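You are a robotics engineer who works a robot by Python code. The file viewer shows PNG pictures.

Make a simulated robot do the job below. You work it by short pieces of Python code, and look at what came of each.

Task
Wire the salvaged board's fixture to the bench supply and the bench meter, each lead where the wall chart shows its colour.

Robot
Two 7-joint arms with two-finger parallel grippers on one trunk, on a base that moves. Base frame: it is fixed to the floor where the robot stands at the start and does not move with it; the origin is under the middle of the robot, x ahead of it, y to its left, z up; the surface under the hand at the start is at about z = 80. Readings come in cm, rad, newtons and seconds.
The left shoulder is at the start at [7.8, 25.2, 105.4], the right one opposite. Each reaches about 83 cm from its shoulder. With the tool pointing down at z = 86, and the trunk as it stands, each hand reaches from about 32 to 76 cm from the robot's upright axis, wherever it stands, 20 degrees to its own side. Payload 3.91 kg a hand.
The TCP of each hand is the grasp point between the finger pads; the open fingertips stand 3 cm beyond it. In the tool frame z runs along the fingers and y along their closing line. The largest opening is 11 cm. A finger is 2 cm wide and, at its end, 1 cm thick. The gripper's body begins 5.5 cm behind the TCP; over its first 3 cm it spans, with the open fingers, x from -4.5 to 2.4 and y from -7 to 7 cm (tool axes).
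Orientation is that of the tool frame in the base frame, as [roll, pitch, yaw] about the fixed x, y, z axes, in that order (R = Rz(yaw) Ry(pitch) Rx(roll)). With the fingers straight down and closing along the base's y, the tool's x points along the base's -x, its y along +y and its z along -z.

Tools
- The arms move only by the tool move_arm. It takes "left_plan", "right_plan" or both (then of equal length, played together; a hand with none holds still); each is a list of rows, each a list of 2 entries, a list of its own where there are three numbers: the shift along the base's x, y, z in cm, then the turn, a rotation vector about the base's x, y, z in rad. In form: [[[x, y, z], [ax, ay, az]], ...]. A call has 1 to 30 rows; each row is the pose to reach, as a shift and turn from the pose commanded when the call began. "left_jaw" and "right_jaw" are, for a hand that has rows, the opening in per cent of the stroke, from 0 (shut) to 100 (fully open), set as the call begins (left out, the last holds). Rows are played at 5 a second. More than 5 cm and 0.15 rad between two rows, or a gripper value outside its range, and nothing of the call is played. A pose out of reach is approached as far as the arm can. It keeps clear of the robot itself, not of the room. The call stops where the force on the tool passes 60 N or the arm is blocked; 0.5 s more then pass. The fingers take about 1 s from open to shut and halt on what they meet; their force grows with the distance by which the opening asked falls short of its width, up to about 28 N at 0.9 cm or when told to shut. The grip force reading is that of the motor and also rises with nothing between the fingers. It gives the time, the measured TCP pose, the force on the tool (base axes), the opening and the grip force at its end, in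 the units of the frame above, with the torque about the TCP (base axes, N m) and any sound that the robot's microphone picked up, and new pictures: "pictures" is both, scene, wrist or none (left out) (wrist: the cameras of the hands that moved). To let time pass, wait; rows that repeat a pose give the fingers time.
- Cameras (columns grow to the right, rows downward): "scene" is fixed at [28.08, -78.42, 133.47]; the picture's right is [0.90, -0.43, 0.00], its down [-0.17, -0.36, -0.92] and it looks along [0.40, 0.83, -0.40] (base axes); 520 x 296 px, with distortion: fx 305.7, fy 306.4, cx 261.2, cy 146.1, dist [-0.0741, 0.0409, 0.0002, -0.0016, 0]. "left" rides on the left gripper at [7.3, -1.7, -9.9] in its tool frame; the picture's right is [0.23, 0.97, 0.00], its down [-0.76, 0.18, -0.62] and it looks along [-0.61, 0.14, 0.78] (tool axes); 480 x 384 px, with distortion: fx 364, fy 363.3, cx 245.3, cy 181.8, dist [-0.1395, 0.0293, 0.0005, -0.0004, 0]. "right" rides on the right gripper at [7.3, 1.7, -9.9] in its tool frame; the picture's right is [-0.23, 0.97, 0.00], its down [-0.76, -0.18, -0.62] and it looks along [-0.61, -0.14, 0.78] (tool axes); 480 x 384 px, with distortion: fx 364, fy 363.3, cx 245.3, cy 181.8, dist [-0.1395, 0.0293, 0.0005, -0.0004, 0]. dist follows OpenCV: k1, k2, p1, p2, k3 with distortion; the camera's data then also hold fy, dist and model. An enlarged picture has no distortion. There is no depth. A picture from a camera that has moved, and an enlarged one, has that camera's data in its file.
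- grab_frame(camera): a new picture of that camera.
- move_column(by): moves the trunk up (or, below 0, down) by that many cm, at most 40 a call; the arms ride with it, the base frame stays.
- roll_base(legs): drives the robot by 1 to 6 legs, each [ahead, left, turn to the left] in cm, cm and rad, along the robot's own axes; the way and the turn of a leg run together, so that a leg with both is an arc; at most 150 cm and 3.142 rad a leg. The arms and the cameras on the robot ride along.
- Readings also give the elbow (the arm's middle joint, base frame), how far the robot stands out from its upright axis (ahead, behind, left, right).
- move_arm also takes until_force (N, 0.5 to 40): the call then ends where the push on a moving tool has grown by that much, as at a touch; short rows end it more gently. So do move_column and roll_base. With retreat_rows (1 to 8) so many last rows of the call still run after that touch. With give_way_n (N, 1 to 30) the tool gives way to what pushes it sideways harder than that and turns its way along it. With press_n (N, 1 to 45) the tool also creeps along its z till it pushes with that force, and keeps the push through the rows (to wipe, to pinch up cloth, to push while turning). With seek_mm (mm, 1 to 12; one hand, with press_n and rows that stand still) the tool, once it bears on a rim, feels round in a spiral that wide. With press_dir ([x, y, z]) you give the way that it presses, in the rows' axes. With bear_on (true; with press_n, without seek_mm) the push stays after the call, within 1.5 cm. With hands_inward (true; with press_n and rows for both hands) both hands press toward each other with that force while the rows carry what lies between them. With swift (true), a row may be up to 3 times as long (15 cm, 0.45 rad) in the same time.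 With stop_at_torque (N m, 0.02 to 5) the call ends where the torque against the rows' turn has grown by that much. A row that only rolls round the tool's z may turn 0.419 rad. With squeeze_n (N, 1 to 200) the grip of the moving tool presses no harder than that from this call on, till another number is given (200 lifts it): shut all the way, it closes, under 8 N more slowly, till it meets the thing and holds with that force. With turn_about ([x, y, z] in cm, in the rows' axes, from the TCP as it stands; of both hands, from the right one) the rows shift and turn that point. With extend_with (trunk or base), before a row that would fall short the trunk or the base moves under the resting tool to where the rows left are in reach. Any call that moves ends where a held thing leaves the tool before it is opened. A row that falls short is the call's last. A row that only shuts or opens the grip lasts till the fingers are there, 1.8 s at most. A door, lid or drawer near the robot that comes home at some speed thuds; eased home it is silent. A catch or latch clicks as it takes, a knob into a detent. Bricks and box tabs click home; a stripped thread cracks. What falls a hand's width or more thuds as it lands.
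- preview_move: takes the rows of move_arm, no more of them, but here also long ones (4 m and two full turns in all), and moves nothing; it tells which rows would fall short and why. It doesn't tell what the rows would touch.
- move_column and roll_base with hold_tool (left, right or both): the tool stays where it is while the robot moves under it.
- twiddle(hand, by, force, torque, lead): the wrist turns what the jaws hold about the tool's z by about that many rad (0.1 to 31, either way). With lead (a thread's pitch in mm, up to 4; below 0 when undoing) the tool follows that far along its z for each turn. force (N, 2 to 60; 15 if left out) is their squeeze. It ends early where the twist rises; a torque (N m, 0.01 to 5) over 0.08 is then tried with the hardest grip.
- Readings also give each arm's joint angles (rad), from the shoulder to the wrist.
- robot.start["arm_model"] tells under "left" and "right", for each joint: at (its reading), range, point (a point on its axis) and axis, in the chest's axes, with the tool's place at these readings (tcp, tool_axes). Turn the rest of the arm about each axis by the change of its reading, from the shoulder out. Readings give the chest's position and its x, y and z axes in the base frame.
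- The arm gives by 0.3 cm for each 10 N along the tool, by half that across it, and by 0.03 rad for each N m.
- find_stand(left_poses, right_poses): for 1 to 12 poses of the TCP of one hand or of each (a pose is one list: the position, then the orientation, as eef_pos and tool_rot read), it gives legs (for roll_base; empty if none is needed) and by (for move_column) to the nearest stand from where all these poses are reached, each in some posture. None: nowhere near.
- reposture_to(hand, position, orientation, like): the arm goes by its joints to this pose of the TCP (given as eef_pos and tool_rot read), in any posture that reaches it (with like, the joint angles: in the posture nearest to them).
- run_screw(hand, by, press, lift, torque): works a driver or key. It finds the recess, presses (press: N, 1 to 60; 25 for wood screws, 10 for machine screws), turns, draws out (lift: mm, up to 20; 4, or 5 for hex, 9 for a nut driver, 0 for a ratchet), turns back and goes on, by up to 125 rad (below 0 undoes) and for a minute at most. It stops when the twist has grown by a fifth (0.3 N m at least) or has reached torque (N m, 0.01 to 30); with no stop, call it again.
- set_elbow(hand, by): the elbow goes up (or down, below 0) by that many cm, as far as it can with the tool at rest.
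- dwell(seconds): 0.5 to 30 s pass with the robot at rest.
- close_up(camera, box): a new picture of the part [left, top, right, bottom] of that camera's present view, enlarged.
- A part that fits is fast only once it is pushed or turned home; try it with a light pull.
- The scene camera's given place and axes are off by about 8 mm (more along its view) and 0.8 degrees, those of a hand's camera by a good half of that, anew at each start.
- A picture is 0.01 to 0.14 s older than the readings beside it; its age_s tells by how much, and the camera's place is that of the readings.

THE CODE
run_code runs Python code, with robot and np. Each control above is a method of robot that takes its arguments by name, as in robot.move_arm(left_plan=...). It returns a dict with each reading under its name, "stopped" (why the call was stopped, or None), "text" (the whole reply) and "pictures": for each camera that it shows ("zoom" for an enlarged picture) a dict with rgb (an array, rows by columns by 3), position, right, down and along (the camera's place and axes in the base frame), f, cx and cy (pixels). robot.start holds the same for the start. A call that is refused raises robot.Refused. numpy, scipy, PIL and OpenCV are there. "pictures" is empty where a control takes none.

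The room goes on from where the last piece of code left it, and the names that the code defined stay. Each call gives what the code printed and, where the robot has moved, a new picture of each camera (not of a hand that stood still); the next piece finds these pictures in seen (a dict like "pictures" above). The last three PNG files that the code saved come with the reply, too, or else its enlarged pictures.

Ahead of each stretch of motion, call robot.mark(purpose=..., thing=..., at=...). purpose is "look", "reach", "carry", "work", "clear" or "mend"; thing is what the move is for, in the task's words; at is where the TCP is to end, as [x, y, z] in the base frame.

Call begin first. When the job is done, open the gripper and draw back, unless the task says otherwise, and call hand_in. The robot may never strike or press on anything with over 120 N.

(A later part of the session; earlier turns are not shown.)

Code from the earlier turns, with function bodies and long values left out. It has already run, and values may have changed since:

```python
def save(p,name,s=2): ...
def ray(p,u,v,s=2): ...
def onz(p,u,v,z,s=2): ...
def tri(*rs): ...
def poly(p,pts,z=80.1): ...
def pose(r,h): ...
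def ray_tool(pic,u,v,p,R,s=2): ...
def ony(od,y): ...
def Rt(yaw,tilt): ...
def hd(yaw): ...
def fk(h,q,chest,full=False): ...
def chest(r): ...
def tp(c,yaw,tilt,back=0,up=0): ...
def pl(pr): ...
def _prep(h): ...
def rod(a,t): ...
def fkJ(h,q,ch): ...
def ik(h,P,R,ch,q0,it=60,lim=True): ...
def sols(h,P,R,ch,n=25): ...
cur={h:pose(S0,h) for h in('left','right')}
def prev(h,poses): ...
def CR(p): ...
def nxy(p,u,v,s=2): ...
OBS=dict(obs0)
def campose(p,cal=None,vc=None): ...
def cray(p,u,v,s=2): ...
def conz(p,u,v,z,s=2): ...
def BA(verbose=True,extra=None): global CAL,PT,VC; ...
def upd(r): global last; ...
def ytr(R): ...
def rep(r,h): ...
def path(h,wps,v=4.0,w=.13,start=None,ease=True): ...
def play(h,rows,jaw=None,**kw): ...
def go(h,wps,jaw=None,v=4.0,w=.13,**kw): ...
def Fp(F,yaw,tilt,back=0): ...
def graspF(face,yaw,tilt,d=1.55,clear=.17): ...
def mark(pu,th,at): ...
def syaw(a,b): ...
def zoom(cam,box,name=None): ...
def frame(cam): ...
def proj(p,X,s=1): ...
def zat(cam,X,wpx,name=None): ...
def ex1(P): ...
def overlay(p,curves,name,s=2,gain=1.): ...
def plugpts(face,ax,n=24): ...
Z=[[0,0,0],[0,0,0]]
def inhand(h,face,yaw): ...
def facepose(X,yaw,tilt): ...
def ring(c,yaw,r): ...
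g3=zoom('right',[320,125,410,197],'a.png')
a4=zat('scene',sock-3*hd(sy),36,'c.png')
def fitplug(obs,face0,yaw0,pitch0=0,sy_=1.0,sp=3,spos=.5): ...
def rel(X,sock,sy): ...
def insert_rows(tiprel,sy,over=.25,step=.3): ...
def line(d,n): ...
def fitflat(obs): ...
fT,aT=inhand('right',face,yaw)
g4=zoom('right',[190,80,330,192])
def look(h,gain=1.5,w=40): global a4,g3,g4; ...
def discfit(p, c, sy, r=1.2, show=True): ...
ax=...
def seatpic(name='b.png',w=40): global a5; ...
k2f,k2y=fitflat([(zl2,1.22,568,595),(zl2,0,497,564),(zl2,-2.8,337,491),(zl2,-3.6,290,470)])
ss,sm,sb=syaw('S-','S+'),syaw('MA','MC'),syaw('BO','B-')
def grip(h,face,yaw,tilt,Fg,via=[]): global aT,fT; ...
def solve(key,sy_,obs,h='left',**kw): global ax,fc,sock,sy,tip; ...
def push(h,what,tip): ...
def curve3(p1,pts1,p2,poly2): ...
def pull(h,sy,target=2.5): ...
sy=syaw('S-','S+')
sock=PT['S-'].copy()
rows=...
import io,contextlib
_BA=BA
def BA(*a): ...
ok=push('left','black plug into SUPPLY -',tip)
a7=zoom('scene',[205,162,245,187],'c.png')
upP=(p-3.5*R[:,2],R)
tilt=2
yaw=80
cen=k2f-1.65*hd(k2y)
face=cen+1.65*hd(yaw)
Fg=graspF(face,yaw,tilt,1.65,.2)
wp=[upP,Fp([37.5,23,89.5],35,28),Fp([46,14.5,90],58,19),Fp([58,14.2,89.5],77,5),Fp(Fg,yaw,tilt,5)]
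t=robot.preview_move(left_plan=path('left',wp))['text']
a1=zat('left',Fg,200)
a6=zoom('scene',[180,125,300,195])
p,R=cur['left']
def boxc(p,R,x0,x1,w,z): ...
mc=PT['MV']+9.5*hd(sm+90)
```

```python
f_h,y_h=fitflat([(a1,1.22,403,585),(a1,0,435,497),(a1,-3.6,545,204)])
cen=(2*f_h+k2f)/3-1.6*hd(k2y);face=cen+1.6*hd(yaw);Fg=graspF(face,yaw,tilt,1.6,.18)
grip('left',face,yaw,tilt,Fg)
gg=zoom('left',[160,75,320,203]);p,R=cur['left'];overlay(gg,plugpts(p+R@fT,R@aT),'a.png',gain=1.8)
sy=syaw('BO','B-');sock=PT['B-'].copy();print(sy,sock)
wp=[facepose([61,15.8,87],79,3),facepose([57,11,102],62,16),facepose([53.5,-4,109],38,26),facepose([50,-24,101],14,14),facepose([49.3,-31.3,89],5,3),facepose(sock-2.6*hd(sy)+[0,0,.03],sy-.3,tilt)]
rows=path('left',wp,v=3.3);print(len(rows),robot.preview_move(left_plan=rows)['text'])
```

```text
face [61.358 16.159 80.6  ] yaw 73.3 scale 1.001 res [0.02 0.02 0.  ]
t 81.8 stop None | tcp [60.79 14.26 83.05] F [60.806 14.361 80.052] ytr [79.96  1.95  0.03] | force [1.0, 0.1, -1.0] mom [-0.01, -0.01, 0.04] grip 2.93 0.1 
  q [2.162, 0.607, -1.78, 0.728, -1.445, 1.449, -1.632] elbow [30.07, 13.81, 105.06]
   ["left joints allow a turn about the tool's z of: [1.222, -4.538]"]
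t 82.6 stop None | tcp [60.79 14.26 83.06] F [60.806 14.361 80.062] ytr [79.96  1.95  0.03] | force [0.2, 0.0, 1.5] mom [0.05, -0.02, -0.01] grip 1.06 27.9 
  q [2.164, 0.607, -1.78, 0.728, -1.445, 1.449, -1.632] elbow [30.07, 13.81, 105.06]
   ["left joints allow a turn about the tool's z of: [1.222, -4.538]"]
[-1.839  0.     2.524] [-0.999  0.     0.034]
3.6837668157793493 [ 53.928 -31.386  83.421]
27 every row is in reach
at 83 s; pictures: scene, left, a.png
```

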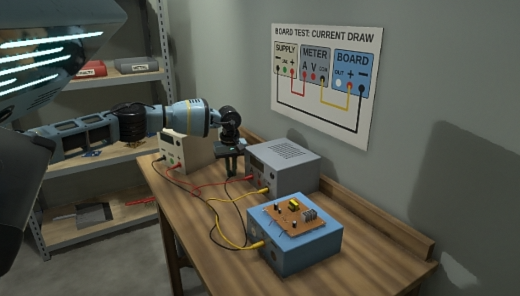

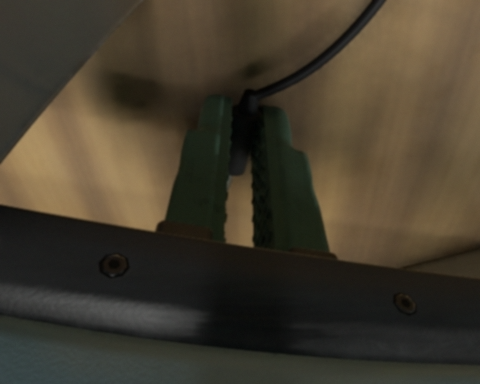

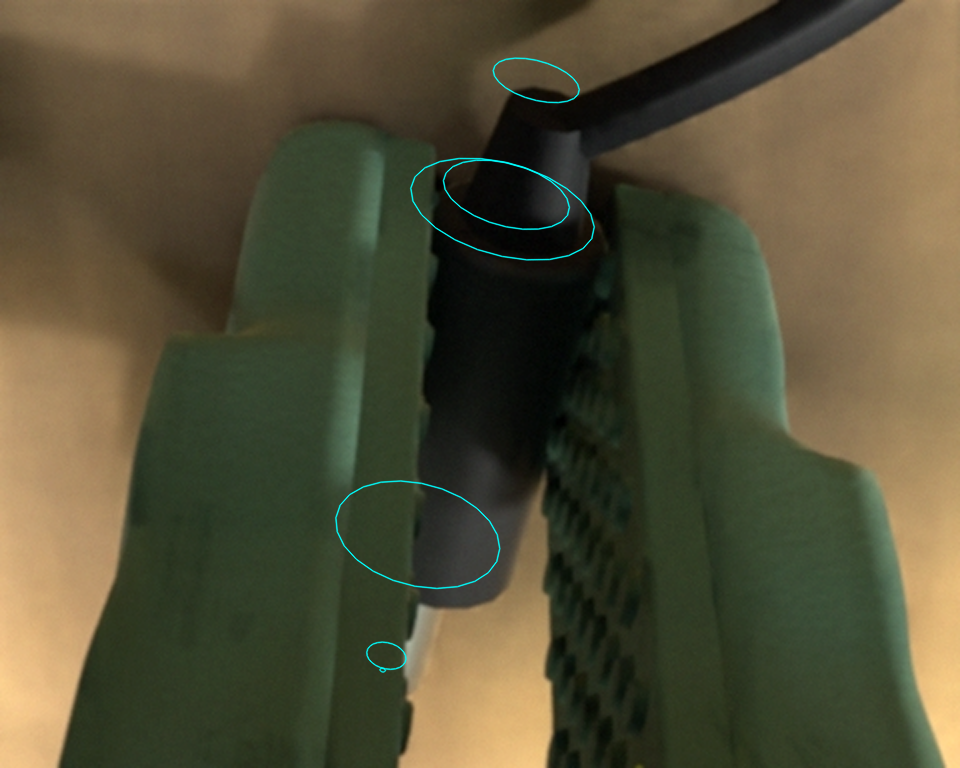

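```python
fT=fT+np.array([-.1,0,0])
wp[-1]=facepose(sock-2.6*hd(sy)+[0,0,.0],sy-.3,tilt)
mark('carry','black lead, second plug to BOARD -',facepose(sock,sy,tilt)[0])
r=go('left',wp[:3],v=3.0)
a6=zoom('scene',[130,105,330,270],'a.png')
a7=zoom('scene',[165,160,285,235],'b.png')
```

```text
t 86.1 stop None | tcp [ 51.5   -5.75 110.4 ] F [ 52.52   -4.958 107.692] ytr [37.89 25.5  -0.03] | force [0.4, 0.1, -0.2] mom [-0.05, -0.02, 0.04] grip 1.06 28.1 
  q [2.717, 0.569, -1.721, 1.55, -1.546, 1.759, -1.578] elbow [25.86, 12.84, 120.63]
   ["left joints allow a turn about the tool's z of: [1.396, -4.538]"]
at 86 s; pictures: scene, left, a.png, b.png
```

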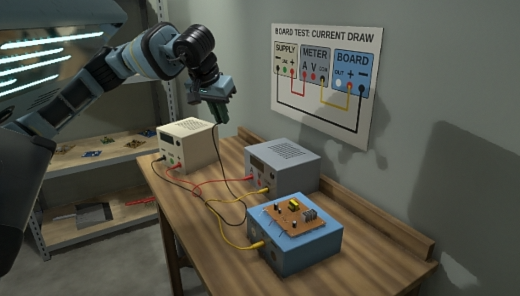

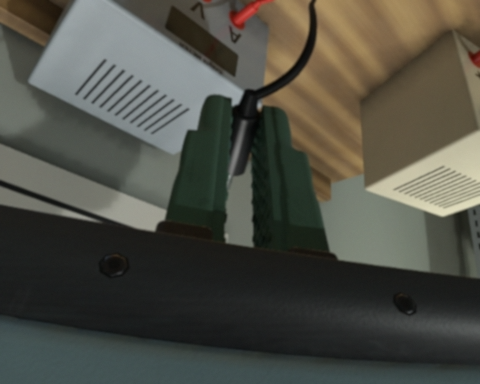

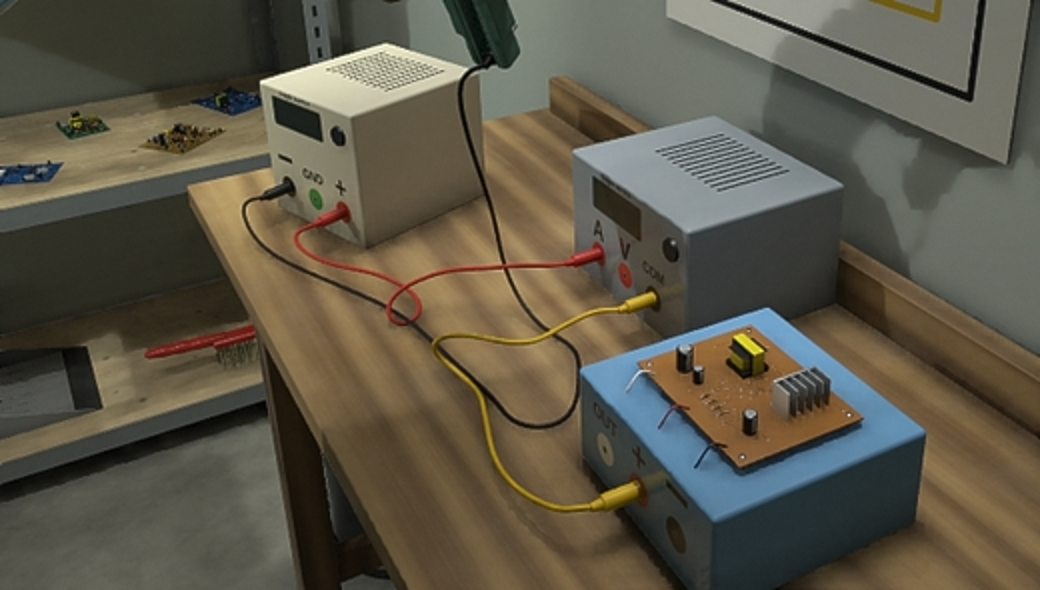

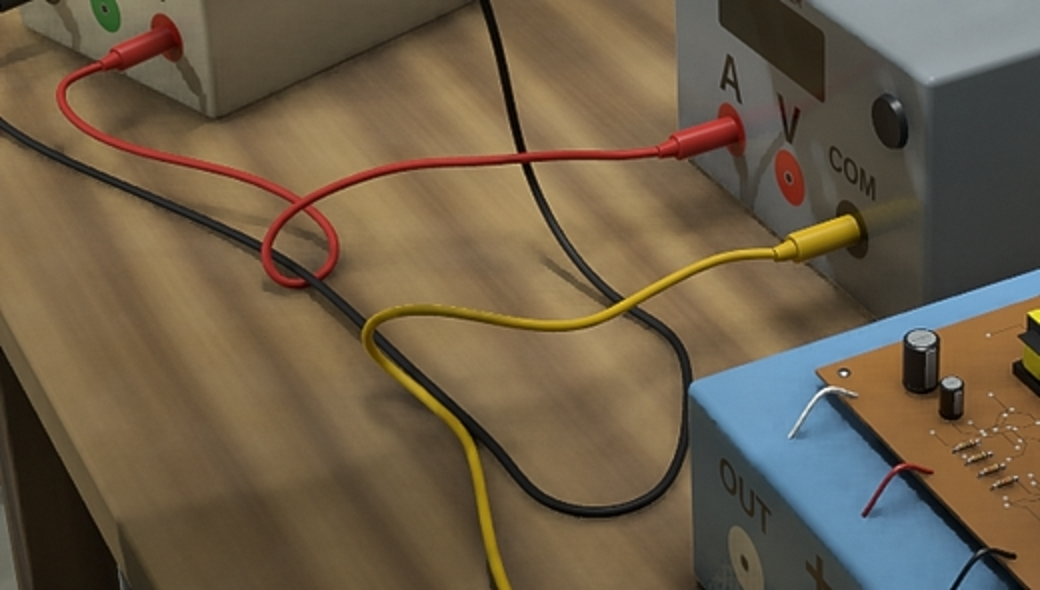

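```python
r=go('left',wp[3:],v=2.8)
look('left',w=40,gain=1.8)
```

```text
t 89.9 stop None | tcp [ 49.12 -31.54  86.06] F [ 49.252 -31.537  83.063] ytr [ 3.58  2.52 -0.09] | force [-0.2, 0.1, -0.8] mom [0.01, -0.03, 0.02] grip 1.06 27.8 
  q [2.234, 0.04, -1.717, 1.246, -1.48, 1.452, -1.881] elbow [34.18, -4.21, 107.67]
   ["left joints allow a turn about the tool's z of: [1.047, -4.887]"]
g4 [[627.0, 122.0], [592.0, 251.0], [489.0, 634.0], [450.0, 774.0]]
a4 [[115.0, 437.0], [198.0, 402.0], [478.0, 282.0], [598.0, 231.0], [753.0, 198.0]]
g3 [[138.0, 450.0], [444.0, 501.0], [725.0, 549.0]]
at 90 s; pictures: scene, left, a.png, b.png, c.png
```

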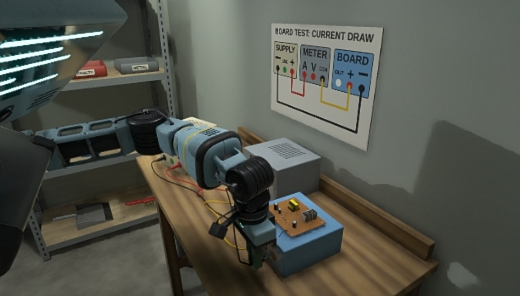

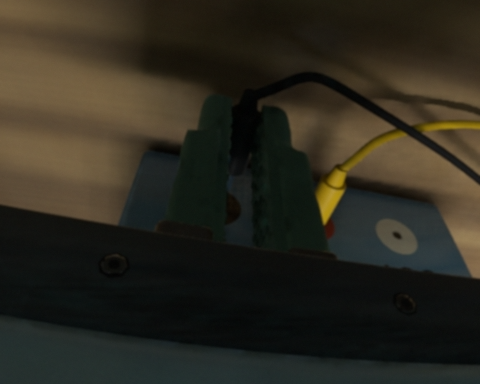

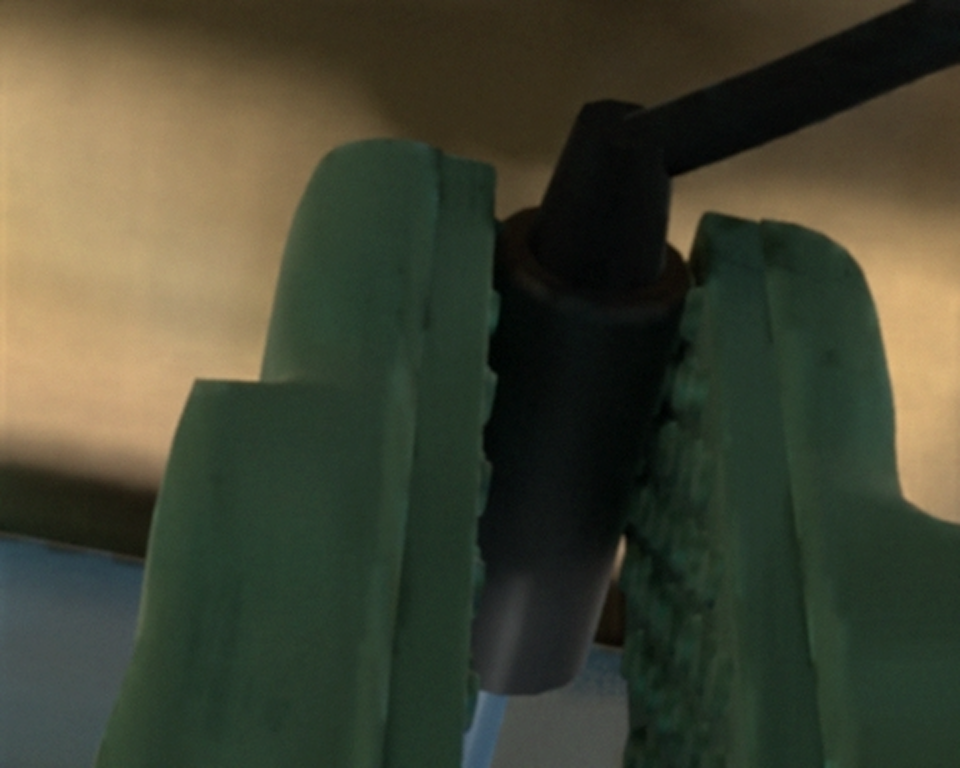

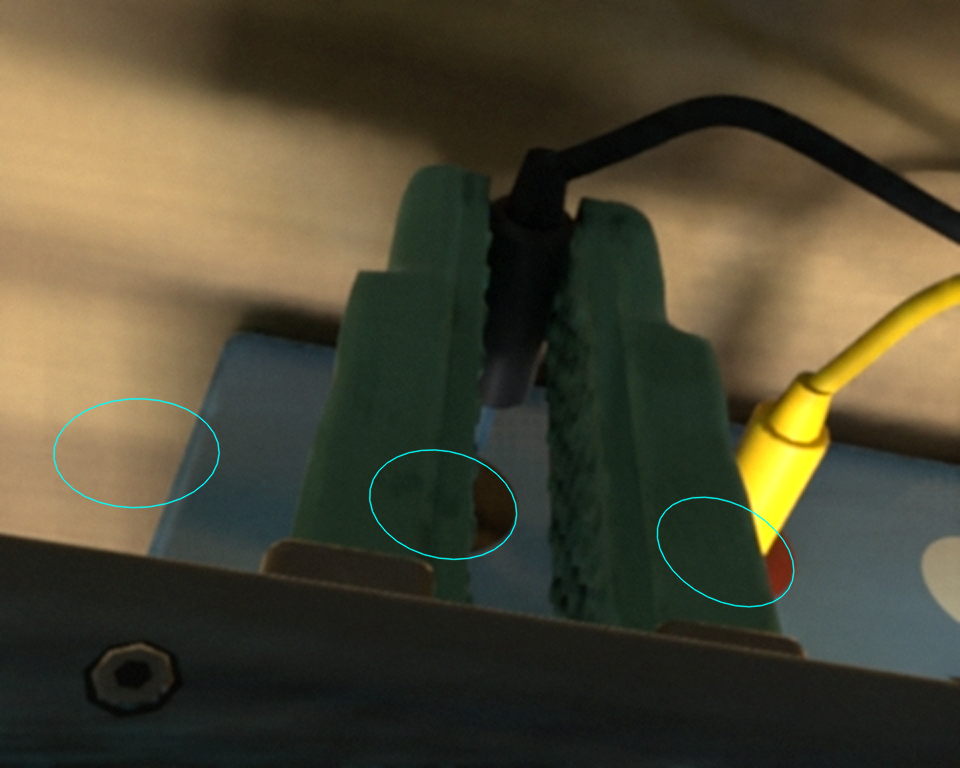

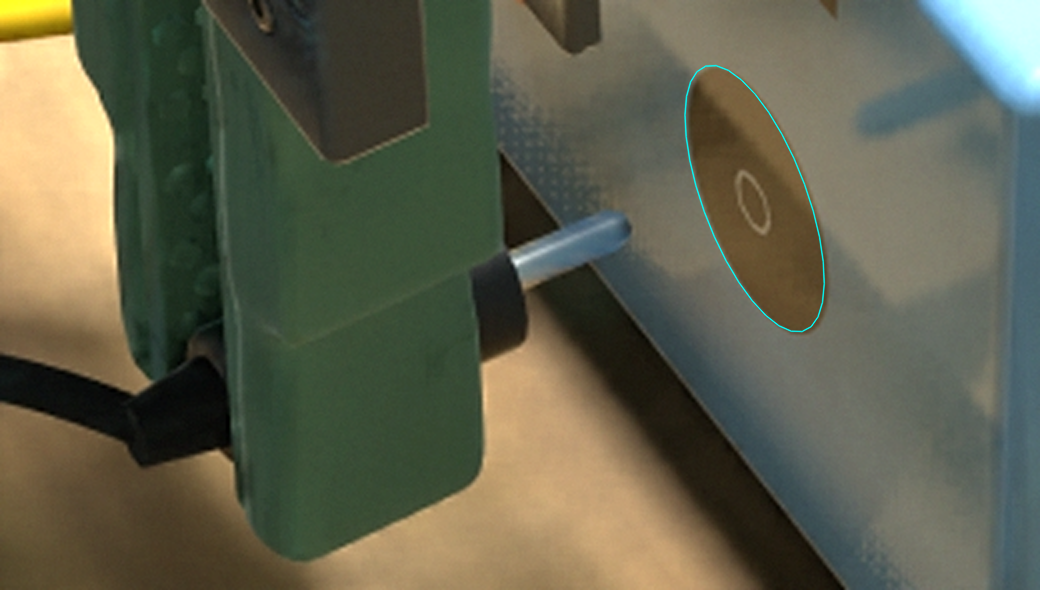

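```python
g6=zoom('left',[350,200,440,272]);overlay(g6,[],'a.png',gain=1.8)
im=np.asarray(g6['rgb']).astype(float).mean(2);u,v=proj(g6,PT['BO'])[0];yy,xx=np.mgrid[:im.shape[0],:im.shape[1]];m=np.hypot(xx-u,yy-v)<45
b=m&(im<(np.percentile(im[m],5)+np.percentile(im[m],90))/2);o=(g6,(xx[b].mean()+.5)*2-.5,(yy[b].mean()+.5)*2-.5);print(o[1:],u*2,v*2)
OBS['BO'].append(o);OBS['B-'].append((a4,752,202))
solve('B-',('BO','B-'),[(g4,-3.6,624,124),(a4,-3.6,134,435),(g4,-2.8,597,251),(g4,0,495,640),(a4,0,491,280),(a4,1.22,612,230)])
```

```text
(np.float64(485.8373807458803), np.float64(368.19991326973116)) 472.4742322757677 385.60236981442984
[ 53.886 -31.382  83.442] 3.6854357257017862
plug [ 51.282 -31.383  83.599   4.011   0.83 ] res [ 1.   0.5 -0.7  0.8 -1.1  0.8 -0.3 -1.6  0.6 -0.3 -0.3 -1.   0.2  0.1 -0.   0.4  0.3]
face [-2.598  0.167  0.157] tip [-1.198  0.175  0.177]
at 90 s; pictures: a.png, b.png, c.png
```

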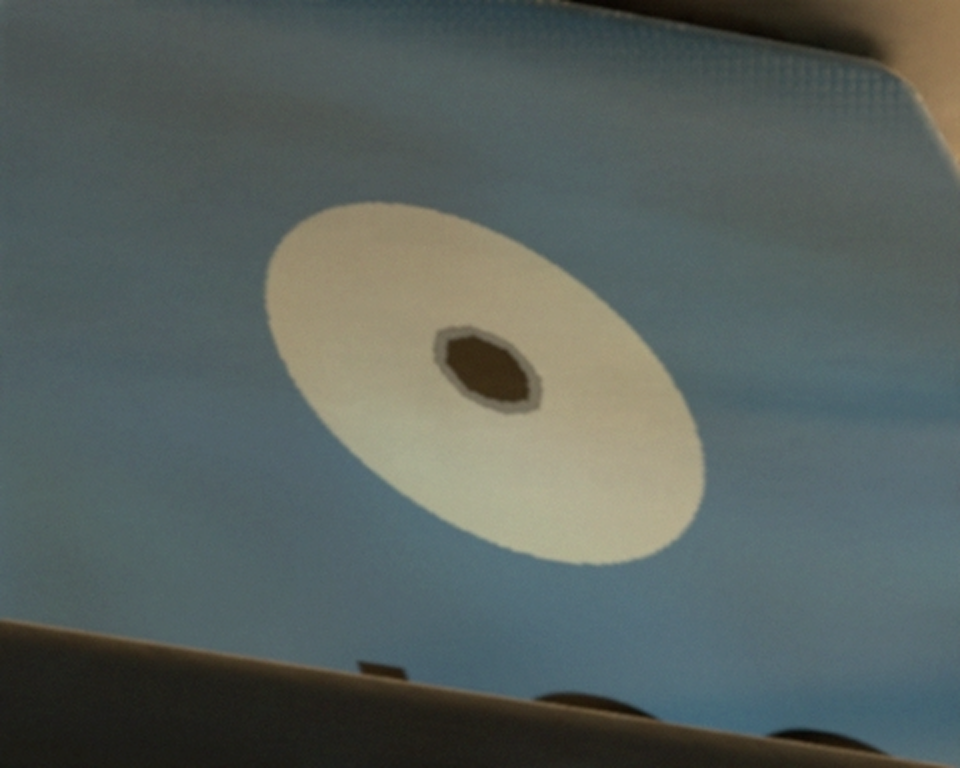

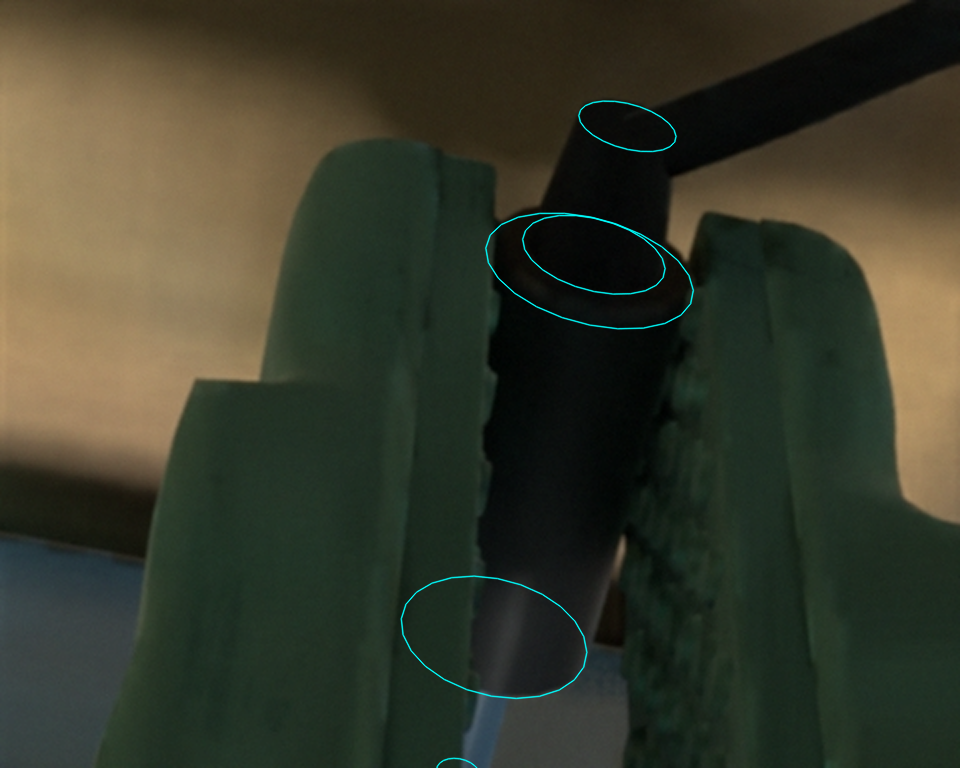

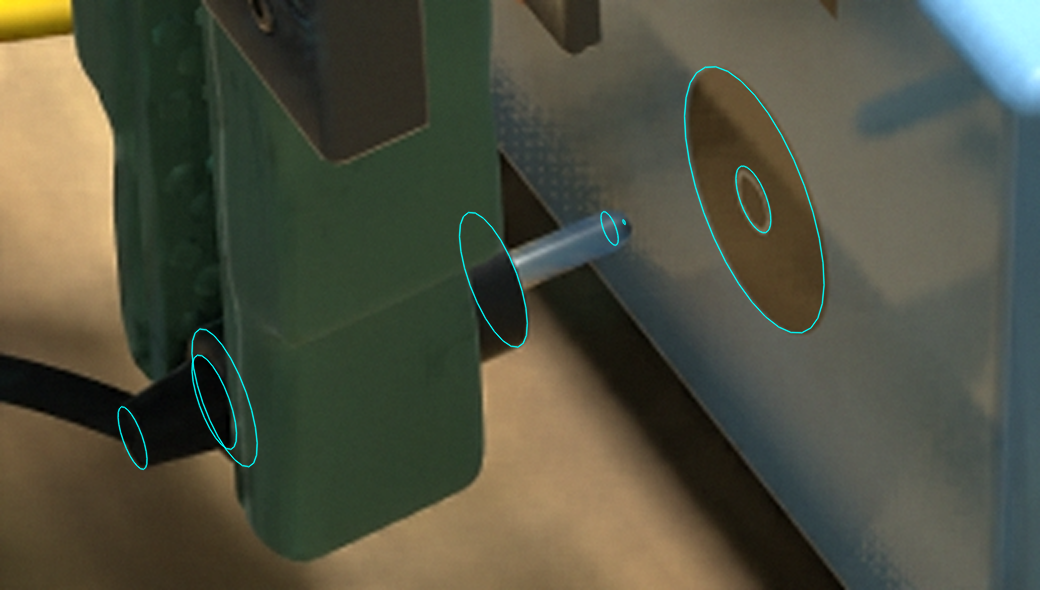

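```python
ok=push('left','black plug into BOARD -',tip);print(ok)
```

```text
t 92.9 stop stopped in row 12 (left hand): the force on the tool changed by as much as was asked; the commanded pose now lies on the row's line, as far along as the tool got | tcp [ 52.09 -31.69  85.88] F [ 52.192 -31.686  82.882] ytr [ 3.41  1.95 -0.03] | force [0.3, -2.2, 1.1] mom [-0.01, 0.01, -0.05] grip 1.07 28.2 
  q [2.213, -0.014, -1.709, 1.072, -1.473, 1.466, -2.004] elbow [34.08, -6.3, 107.14]
   ["left joints allow a turn about the tool's z of: [0.873, -5.061]", 'heard: snap', "stopped in row 12 (left hand): the force on the tool changed by as much as was asked; the commanded pose now lies on the row's line, as far along as the tool got"]
[ 2.954 -0.341 -0.18 ]
t 93.4 stop None | tcp [ 52.09 -31.69  85.88] F [ 52.192 -31.686  82.882] ytr [ 3.41  1.95 -0.03] | force [1.1, -2.9, 0.6] mom [-0.05, -0.02, -0.07] grip 1.07 28.1 
  q [2.213, -0.014, -1.709, 1.072, -1.473, 1.464, -2.004] elbow [34.08, -6.3, 107.14]
   ["left joints allow a turn about the tool's z of: [0.873, -5.061]"]
pull 0.11 force 0.9 moved 0.0
False
at 93 s; pictures: scene, left, b.png
```

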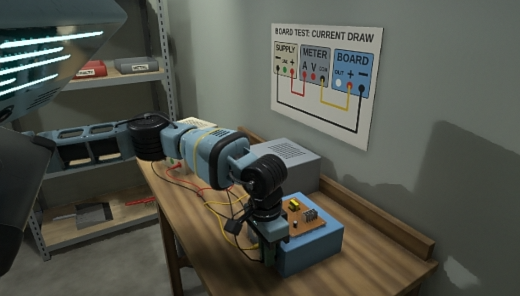

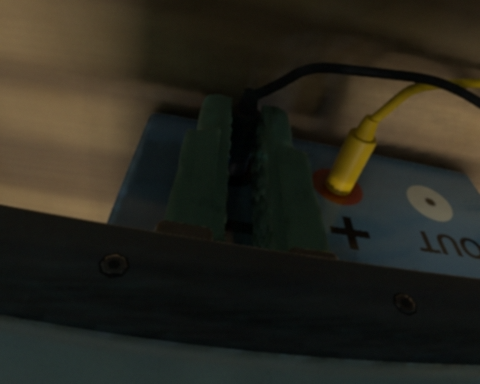

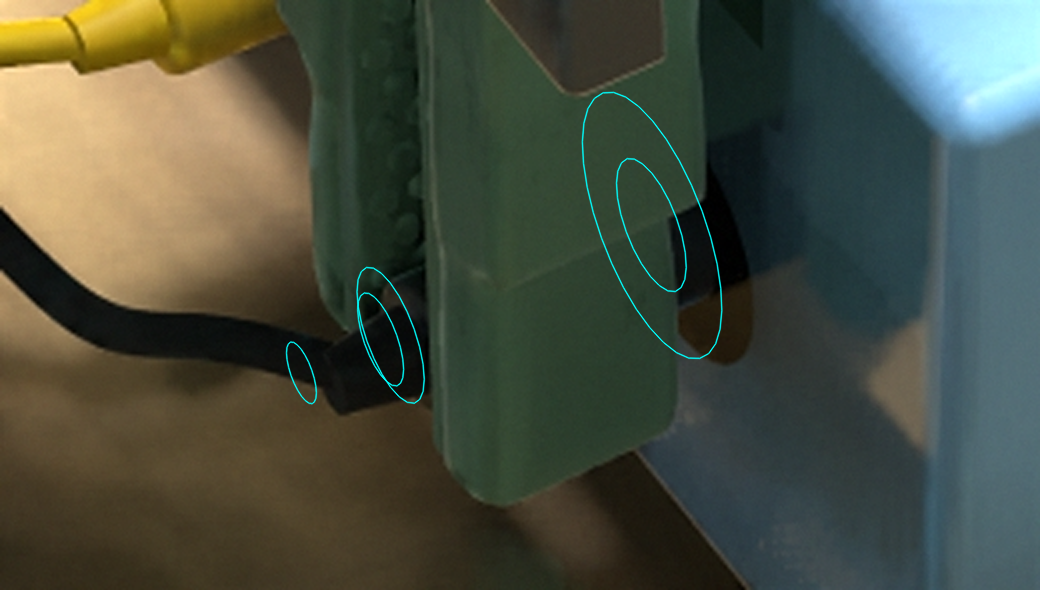

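```python
f2,mv=pull('left',sy,target=4.5)
if f2>1.5 and mv>-.25:
    p,R=cur['left']
    wp=[(p+[0,0,5]-.6*hd(sy),R),(np.array([42,-20,102.]),Rt(8,2)),(np.array([36,-6,107.]),Rt(5,2))]
    t=robot.preview_move(left_plan=path('left',wp))['text'];print(t);assert t.startswith('every')
    mark('clear','black plug in BOARD -',wp[-1][0])
    play('left',[Z],jaw=28)
    go('left',wp)
    b1=zat('scene',PT['SG']-1.5*hd(ss),56,'a.png')
    b2=zat('scene',PT['MV']-1.5*hd(sm),60,'b.png')
    b3=zat('scene',PT['B+']-1.5*hd(sb),80,'c.png')
```

```text
t 93.9 stop None | tcp [ 52.08 -31.69  85.87] F [ 52.197 -31.688  82.872] ytr [ 3.47  2.23 -0.09] | force [4.7, -3.6, -0.3] mom [-0.1, -0.1, -0.05] grip 1.07 27.9 
  q [2.215, -0.014, -1.709, 1.077, -1.475, 1.464, -1.998] elbow [34.17, -6.23, 107.13]
   ["left joints allow a turn about the tool's z of: [0.873, -5.061]"]
pull 0.16 force 4.5 moved 0.01
every row is in reach
t 94.9 stop None | tcp [ 52.1  -31.68  85.87] F [ 52.217 -31.678  82.872] ytr [ 3.47  2.23 -0.09] | force [0.1, -0.6, -0.7] mom [-0.01, 0.03, -0.02] grip 3.06 0.1 
  q [2.213, -0.014, -1.71, 1.073, -1.475, 1.464, -2.0] elbow [34.11, -6.19, 106.82]
   ["left joints allow a turn about the tool's z of: [0.873, -5.061]"]
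t 98.0 stop None | tcp [ 35.52  -6.01 107.05] F [ 35.628  -6.003 104.052] ytr [ 4.9   2.06 -0.03] | force [0.1, -0.7, 0.1] mom [-0.01, 0.01, -0.01] grip 3.06 0.0 
  q [2.59, 0.853, -1.449, 1.997, -1.134, 1.843, -1.838] elbow [22.36, 20.55, 116.24]
   ["left joints allow a turn about the tool's z of: [1.222, -4.887]"]
at 98 s; pictures: scene, left, a.png, b.png, c.png
```

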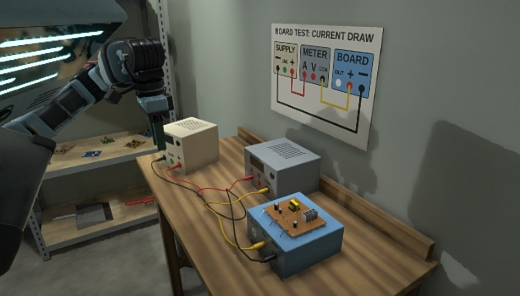

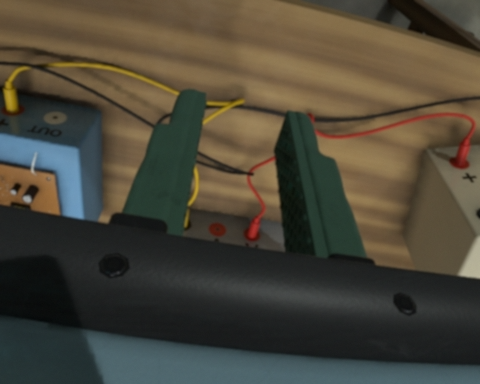

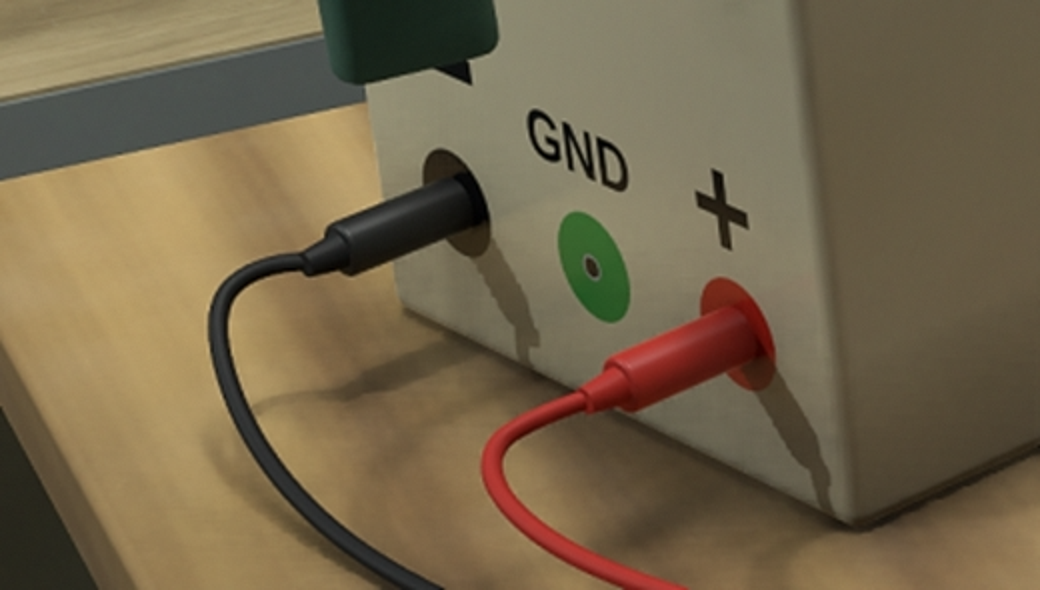

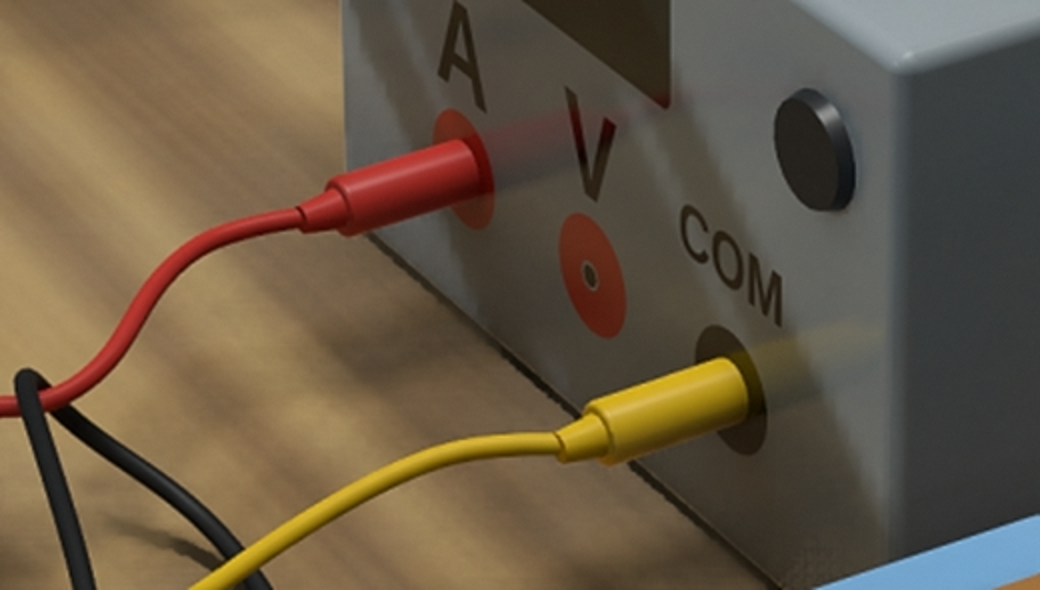

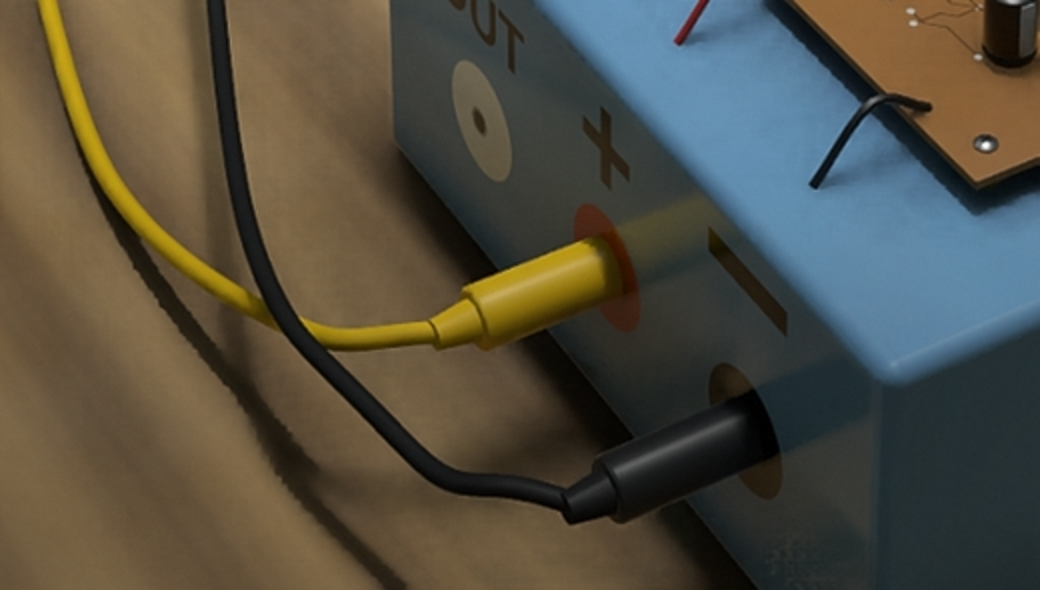

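```python
def depth(p,uv,s,y):
    t=np.linspace(-5,-3,201);e=np.linalg.norm(proj(p,s+np.outer(t,hd(y)),2)-uv,axis=1);i=e.argmin();return round(-t[i],2),round(e[i],1)
print('boot end to panel, 3.6 = flush')
print(depth(b1,(306,263),PT['S-'],ss),depth(b1,(587,400),PT['S+'],ss),depth(b2,(301,219),PT['MA'],sm),depth(b2,(559,447),PT['MC'],sm))
bo=conz(b3,480,121,83.42);bp=conz(b3,606,268,83.42);bm=conz(b3,745,431,83.42);d=bo-bm;yb=np.degrees(np.arctan2(-d[0],d[1]))
print(bo-PT['BO'],bm-PT['B-'],yb,depth(b3,(435,334),bp,yb),depth(b3,(567,508),bm,yb))
a6=zoom('scene',[140,140,350,285],'a.png')
a7=zoom('scene',[268,35,382,140],'b.png')
```

```text
boot end to panel, 3.6 = flush
(np.float64(3.55), np.float64(1.9)) (np.float64(3.5), np.float64(1.7)) (np.float64(3.55), np.float64(1.8)) (np.float64(3.53), np.float64(0.7))
[ 0.087 -0.135 -0.031] [ 0.216 -0.155 -0.022] 4.444586899757087 (np.float64(3.57), np.float64(3.3)) (np.float64(3.6), np.float64(0.7))
at 98 s; pictures: a.png, b.png
```

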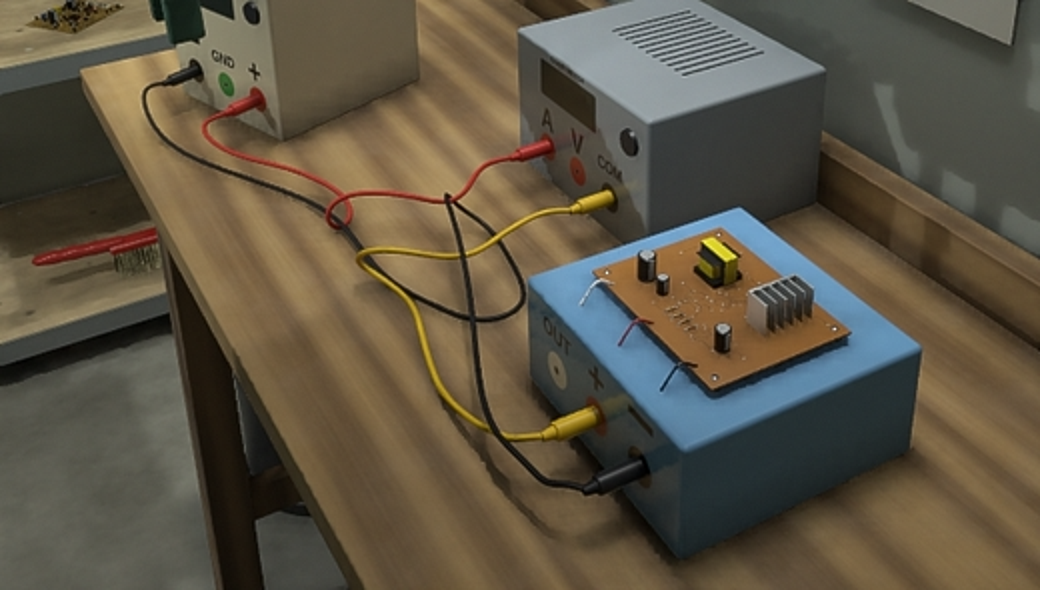

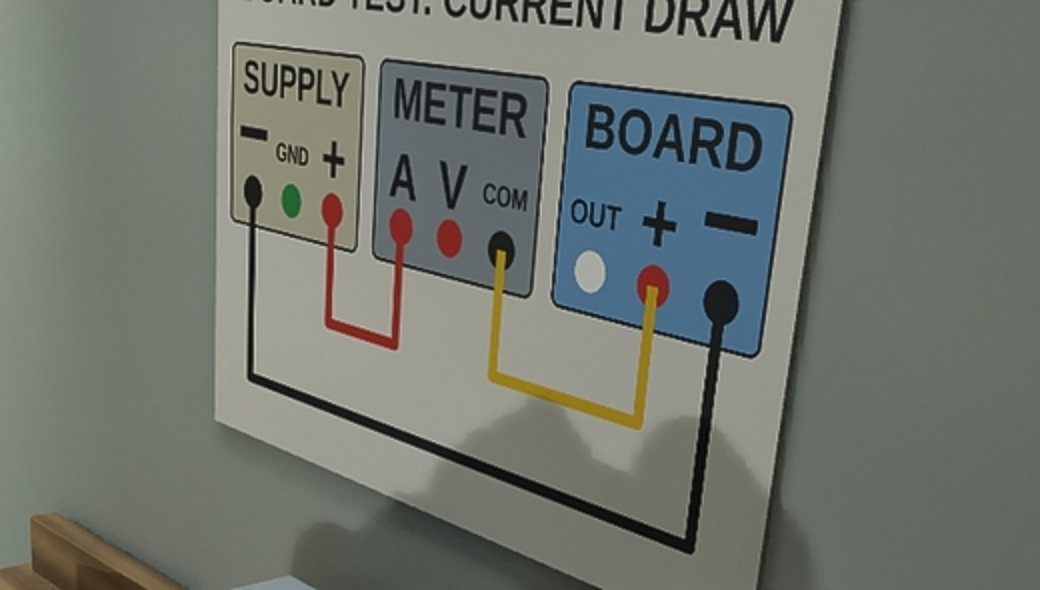

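Request:
hand_in()

```text
Handed in.
```

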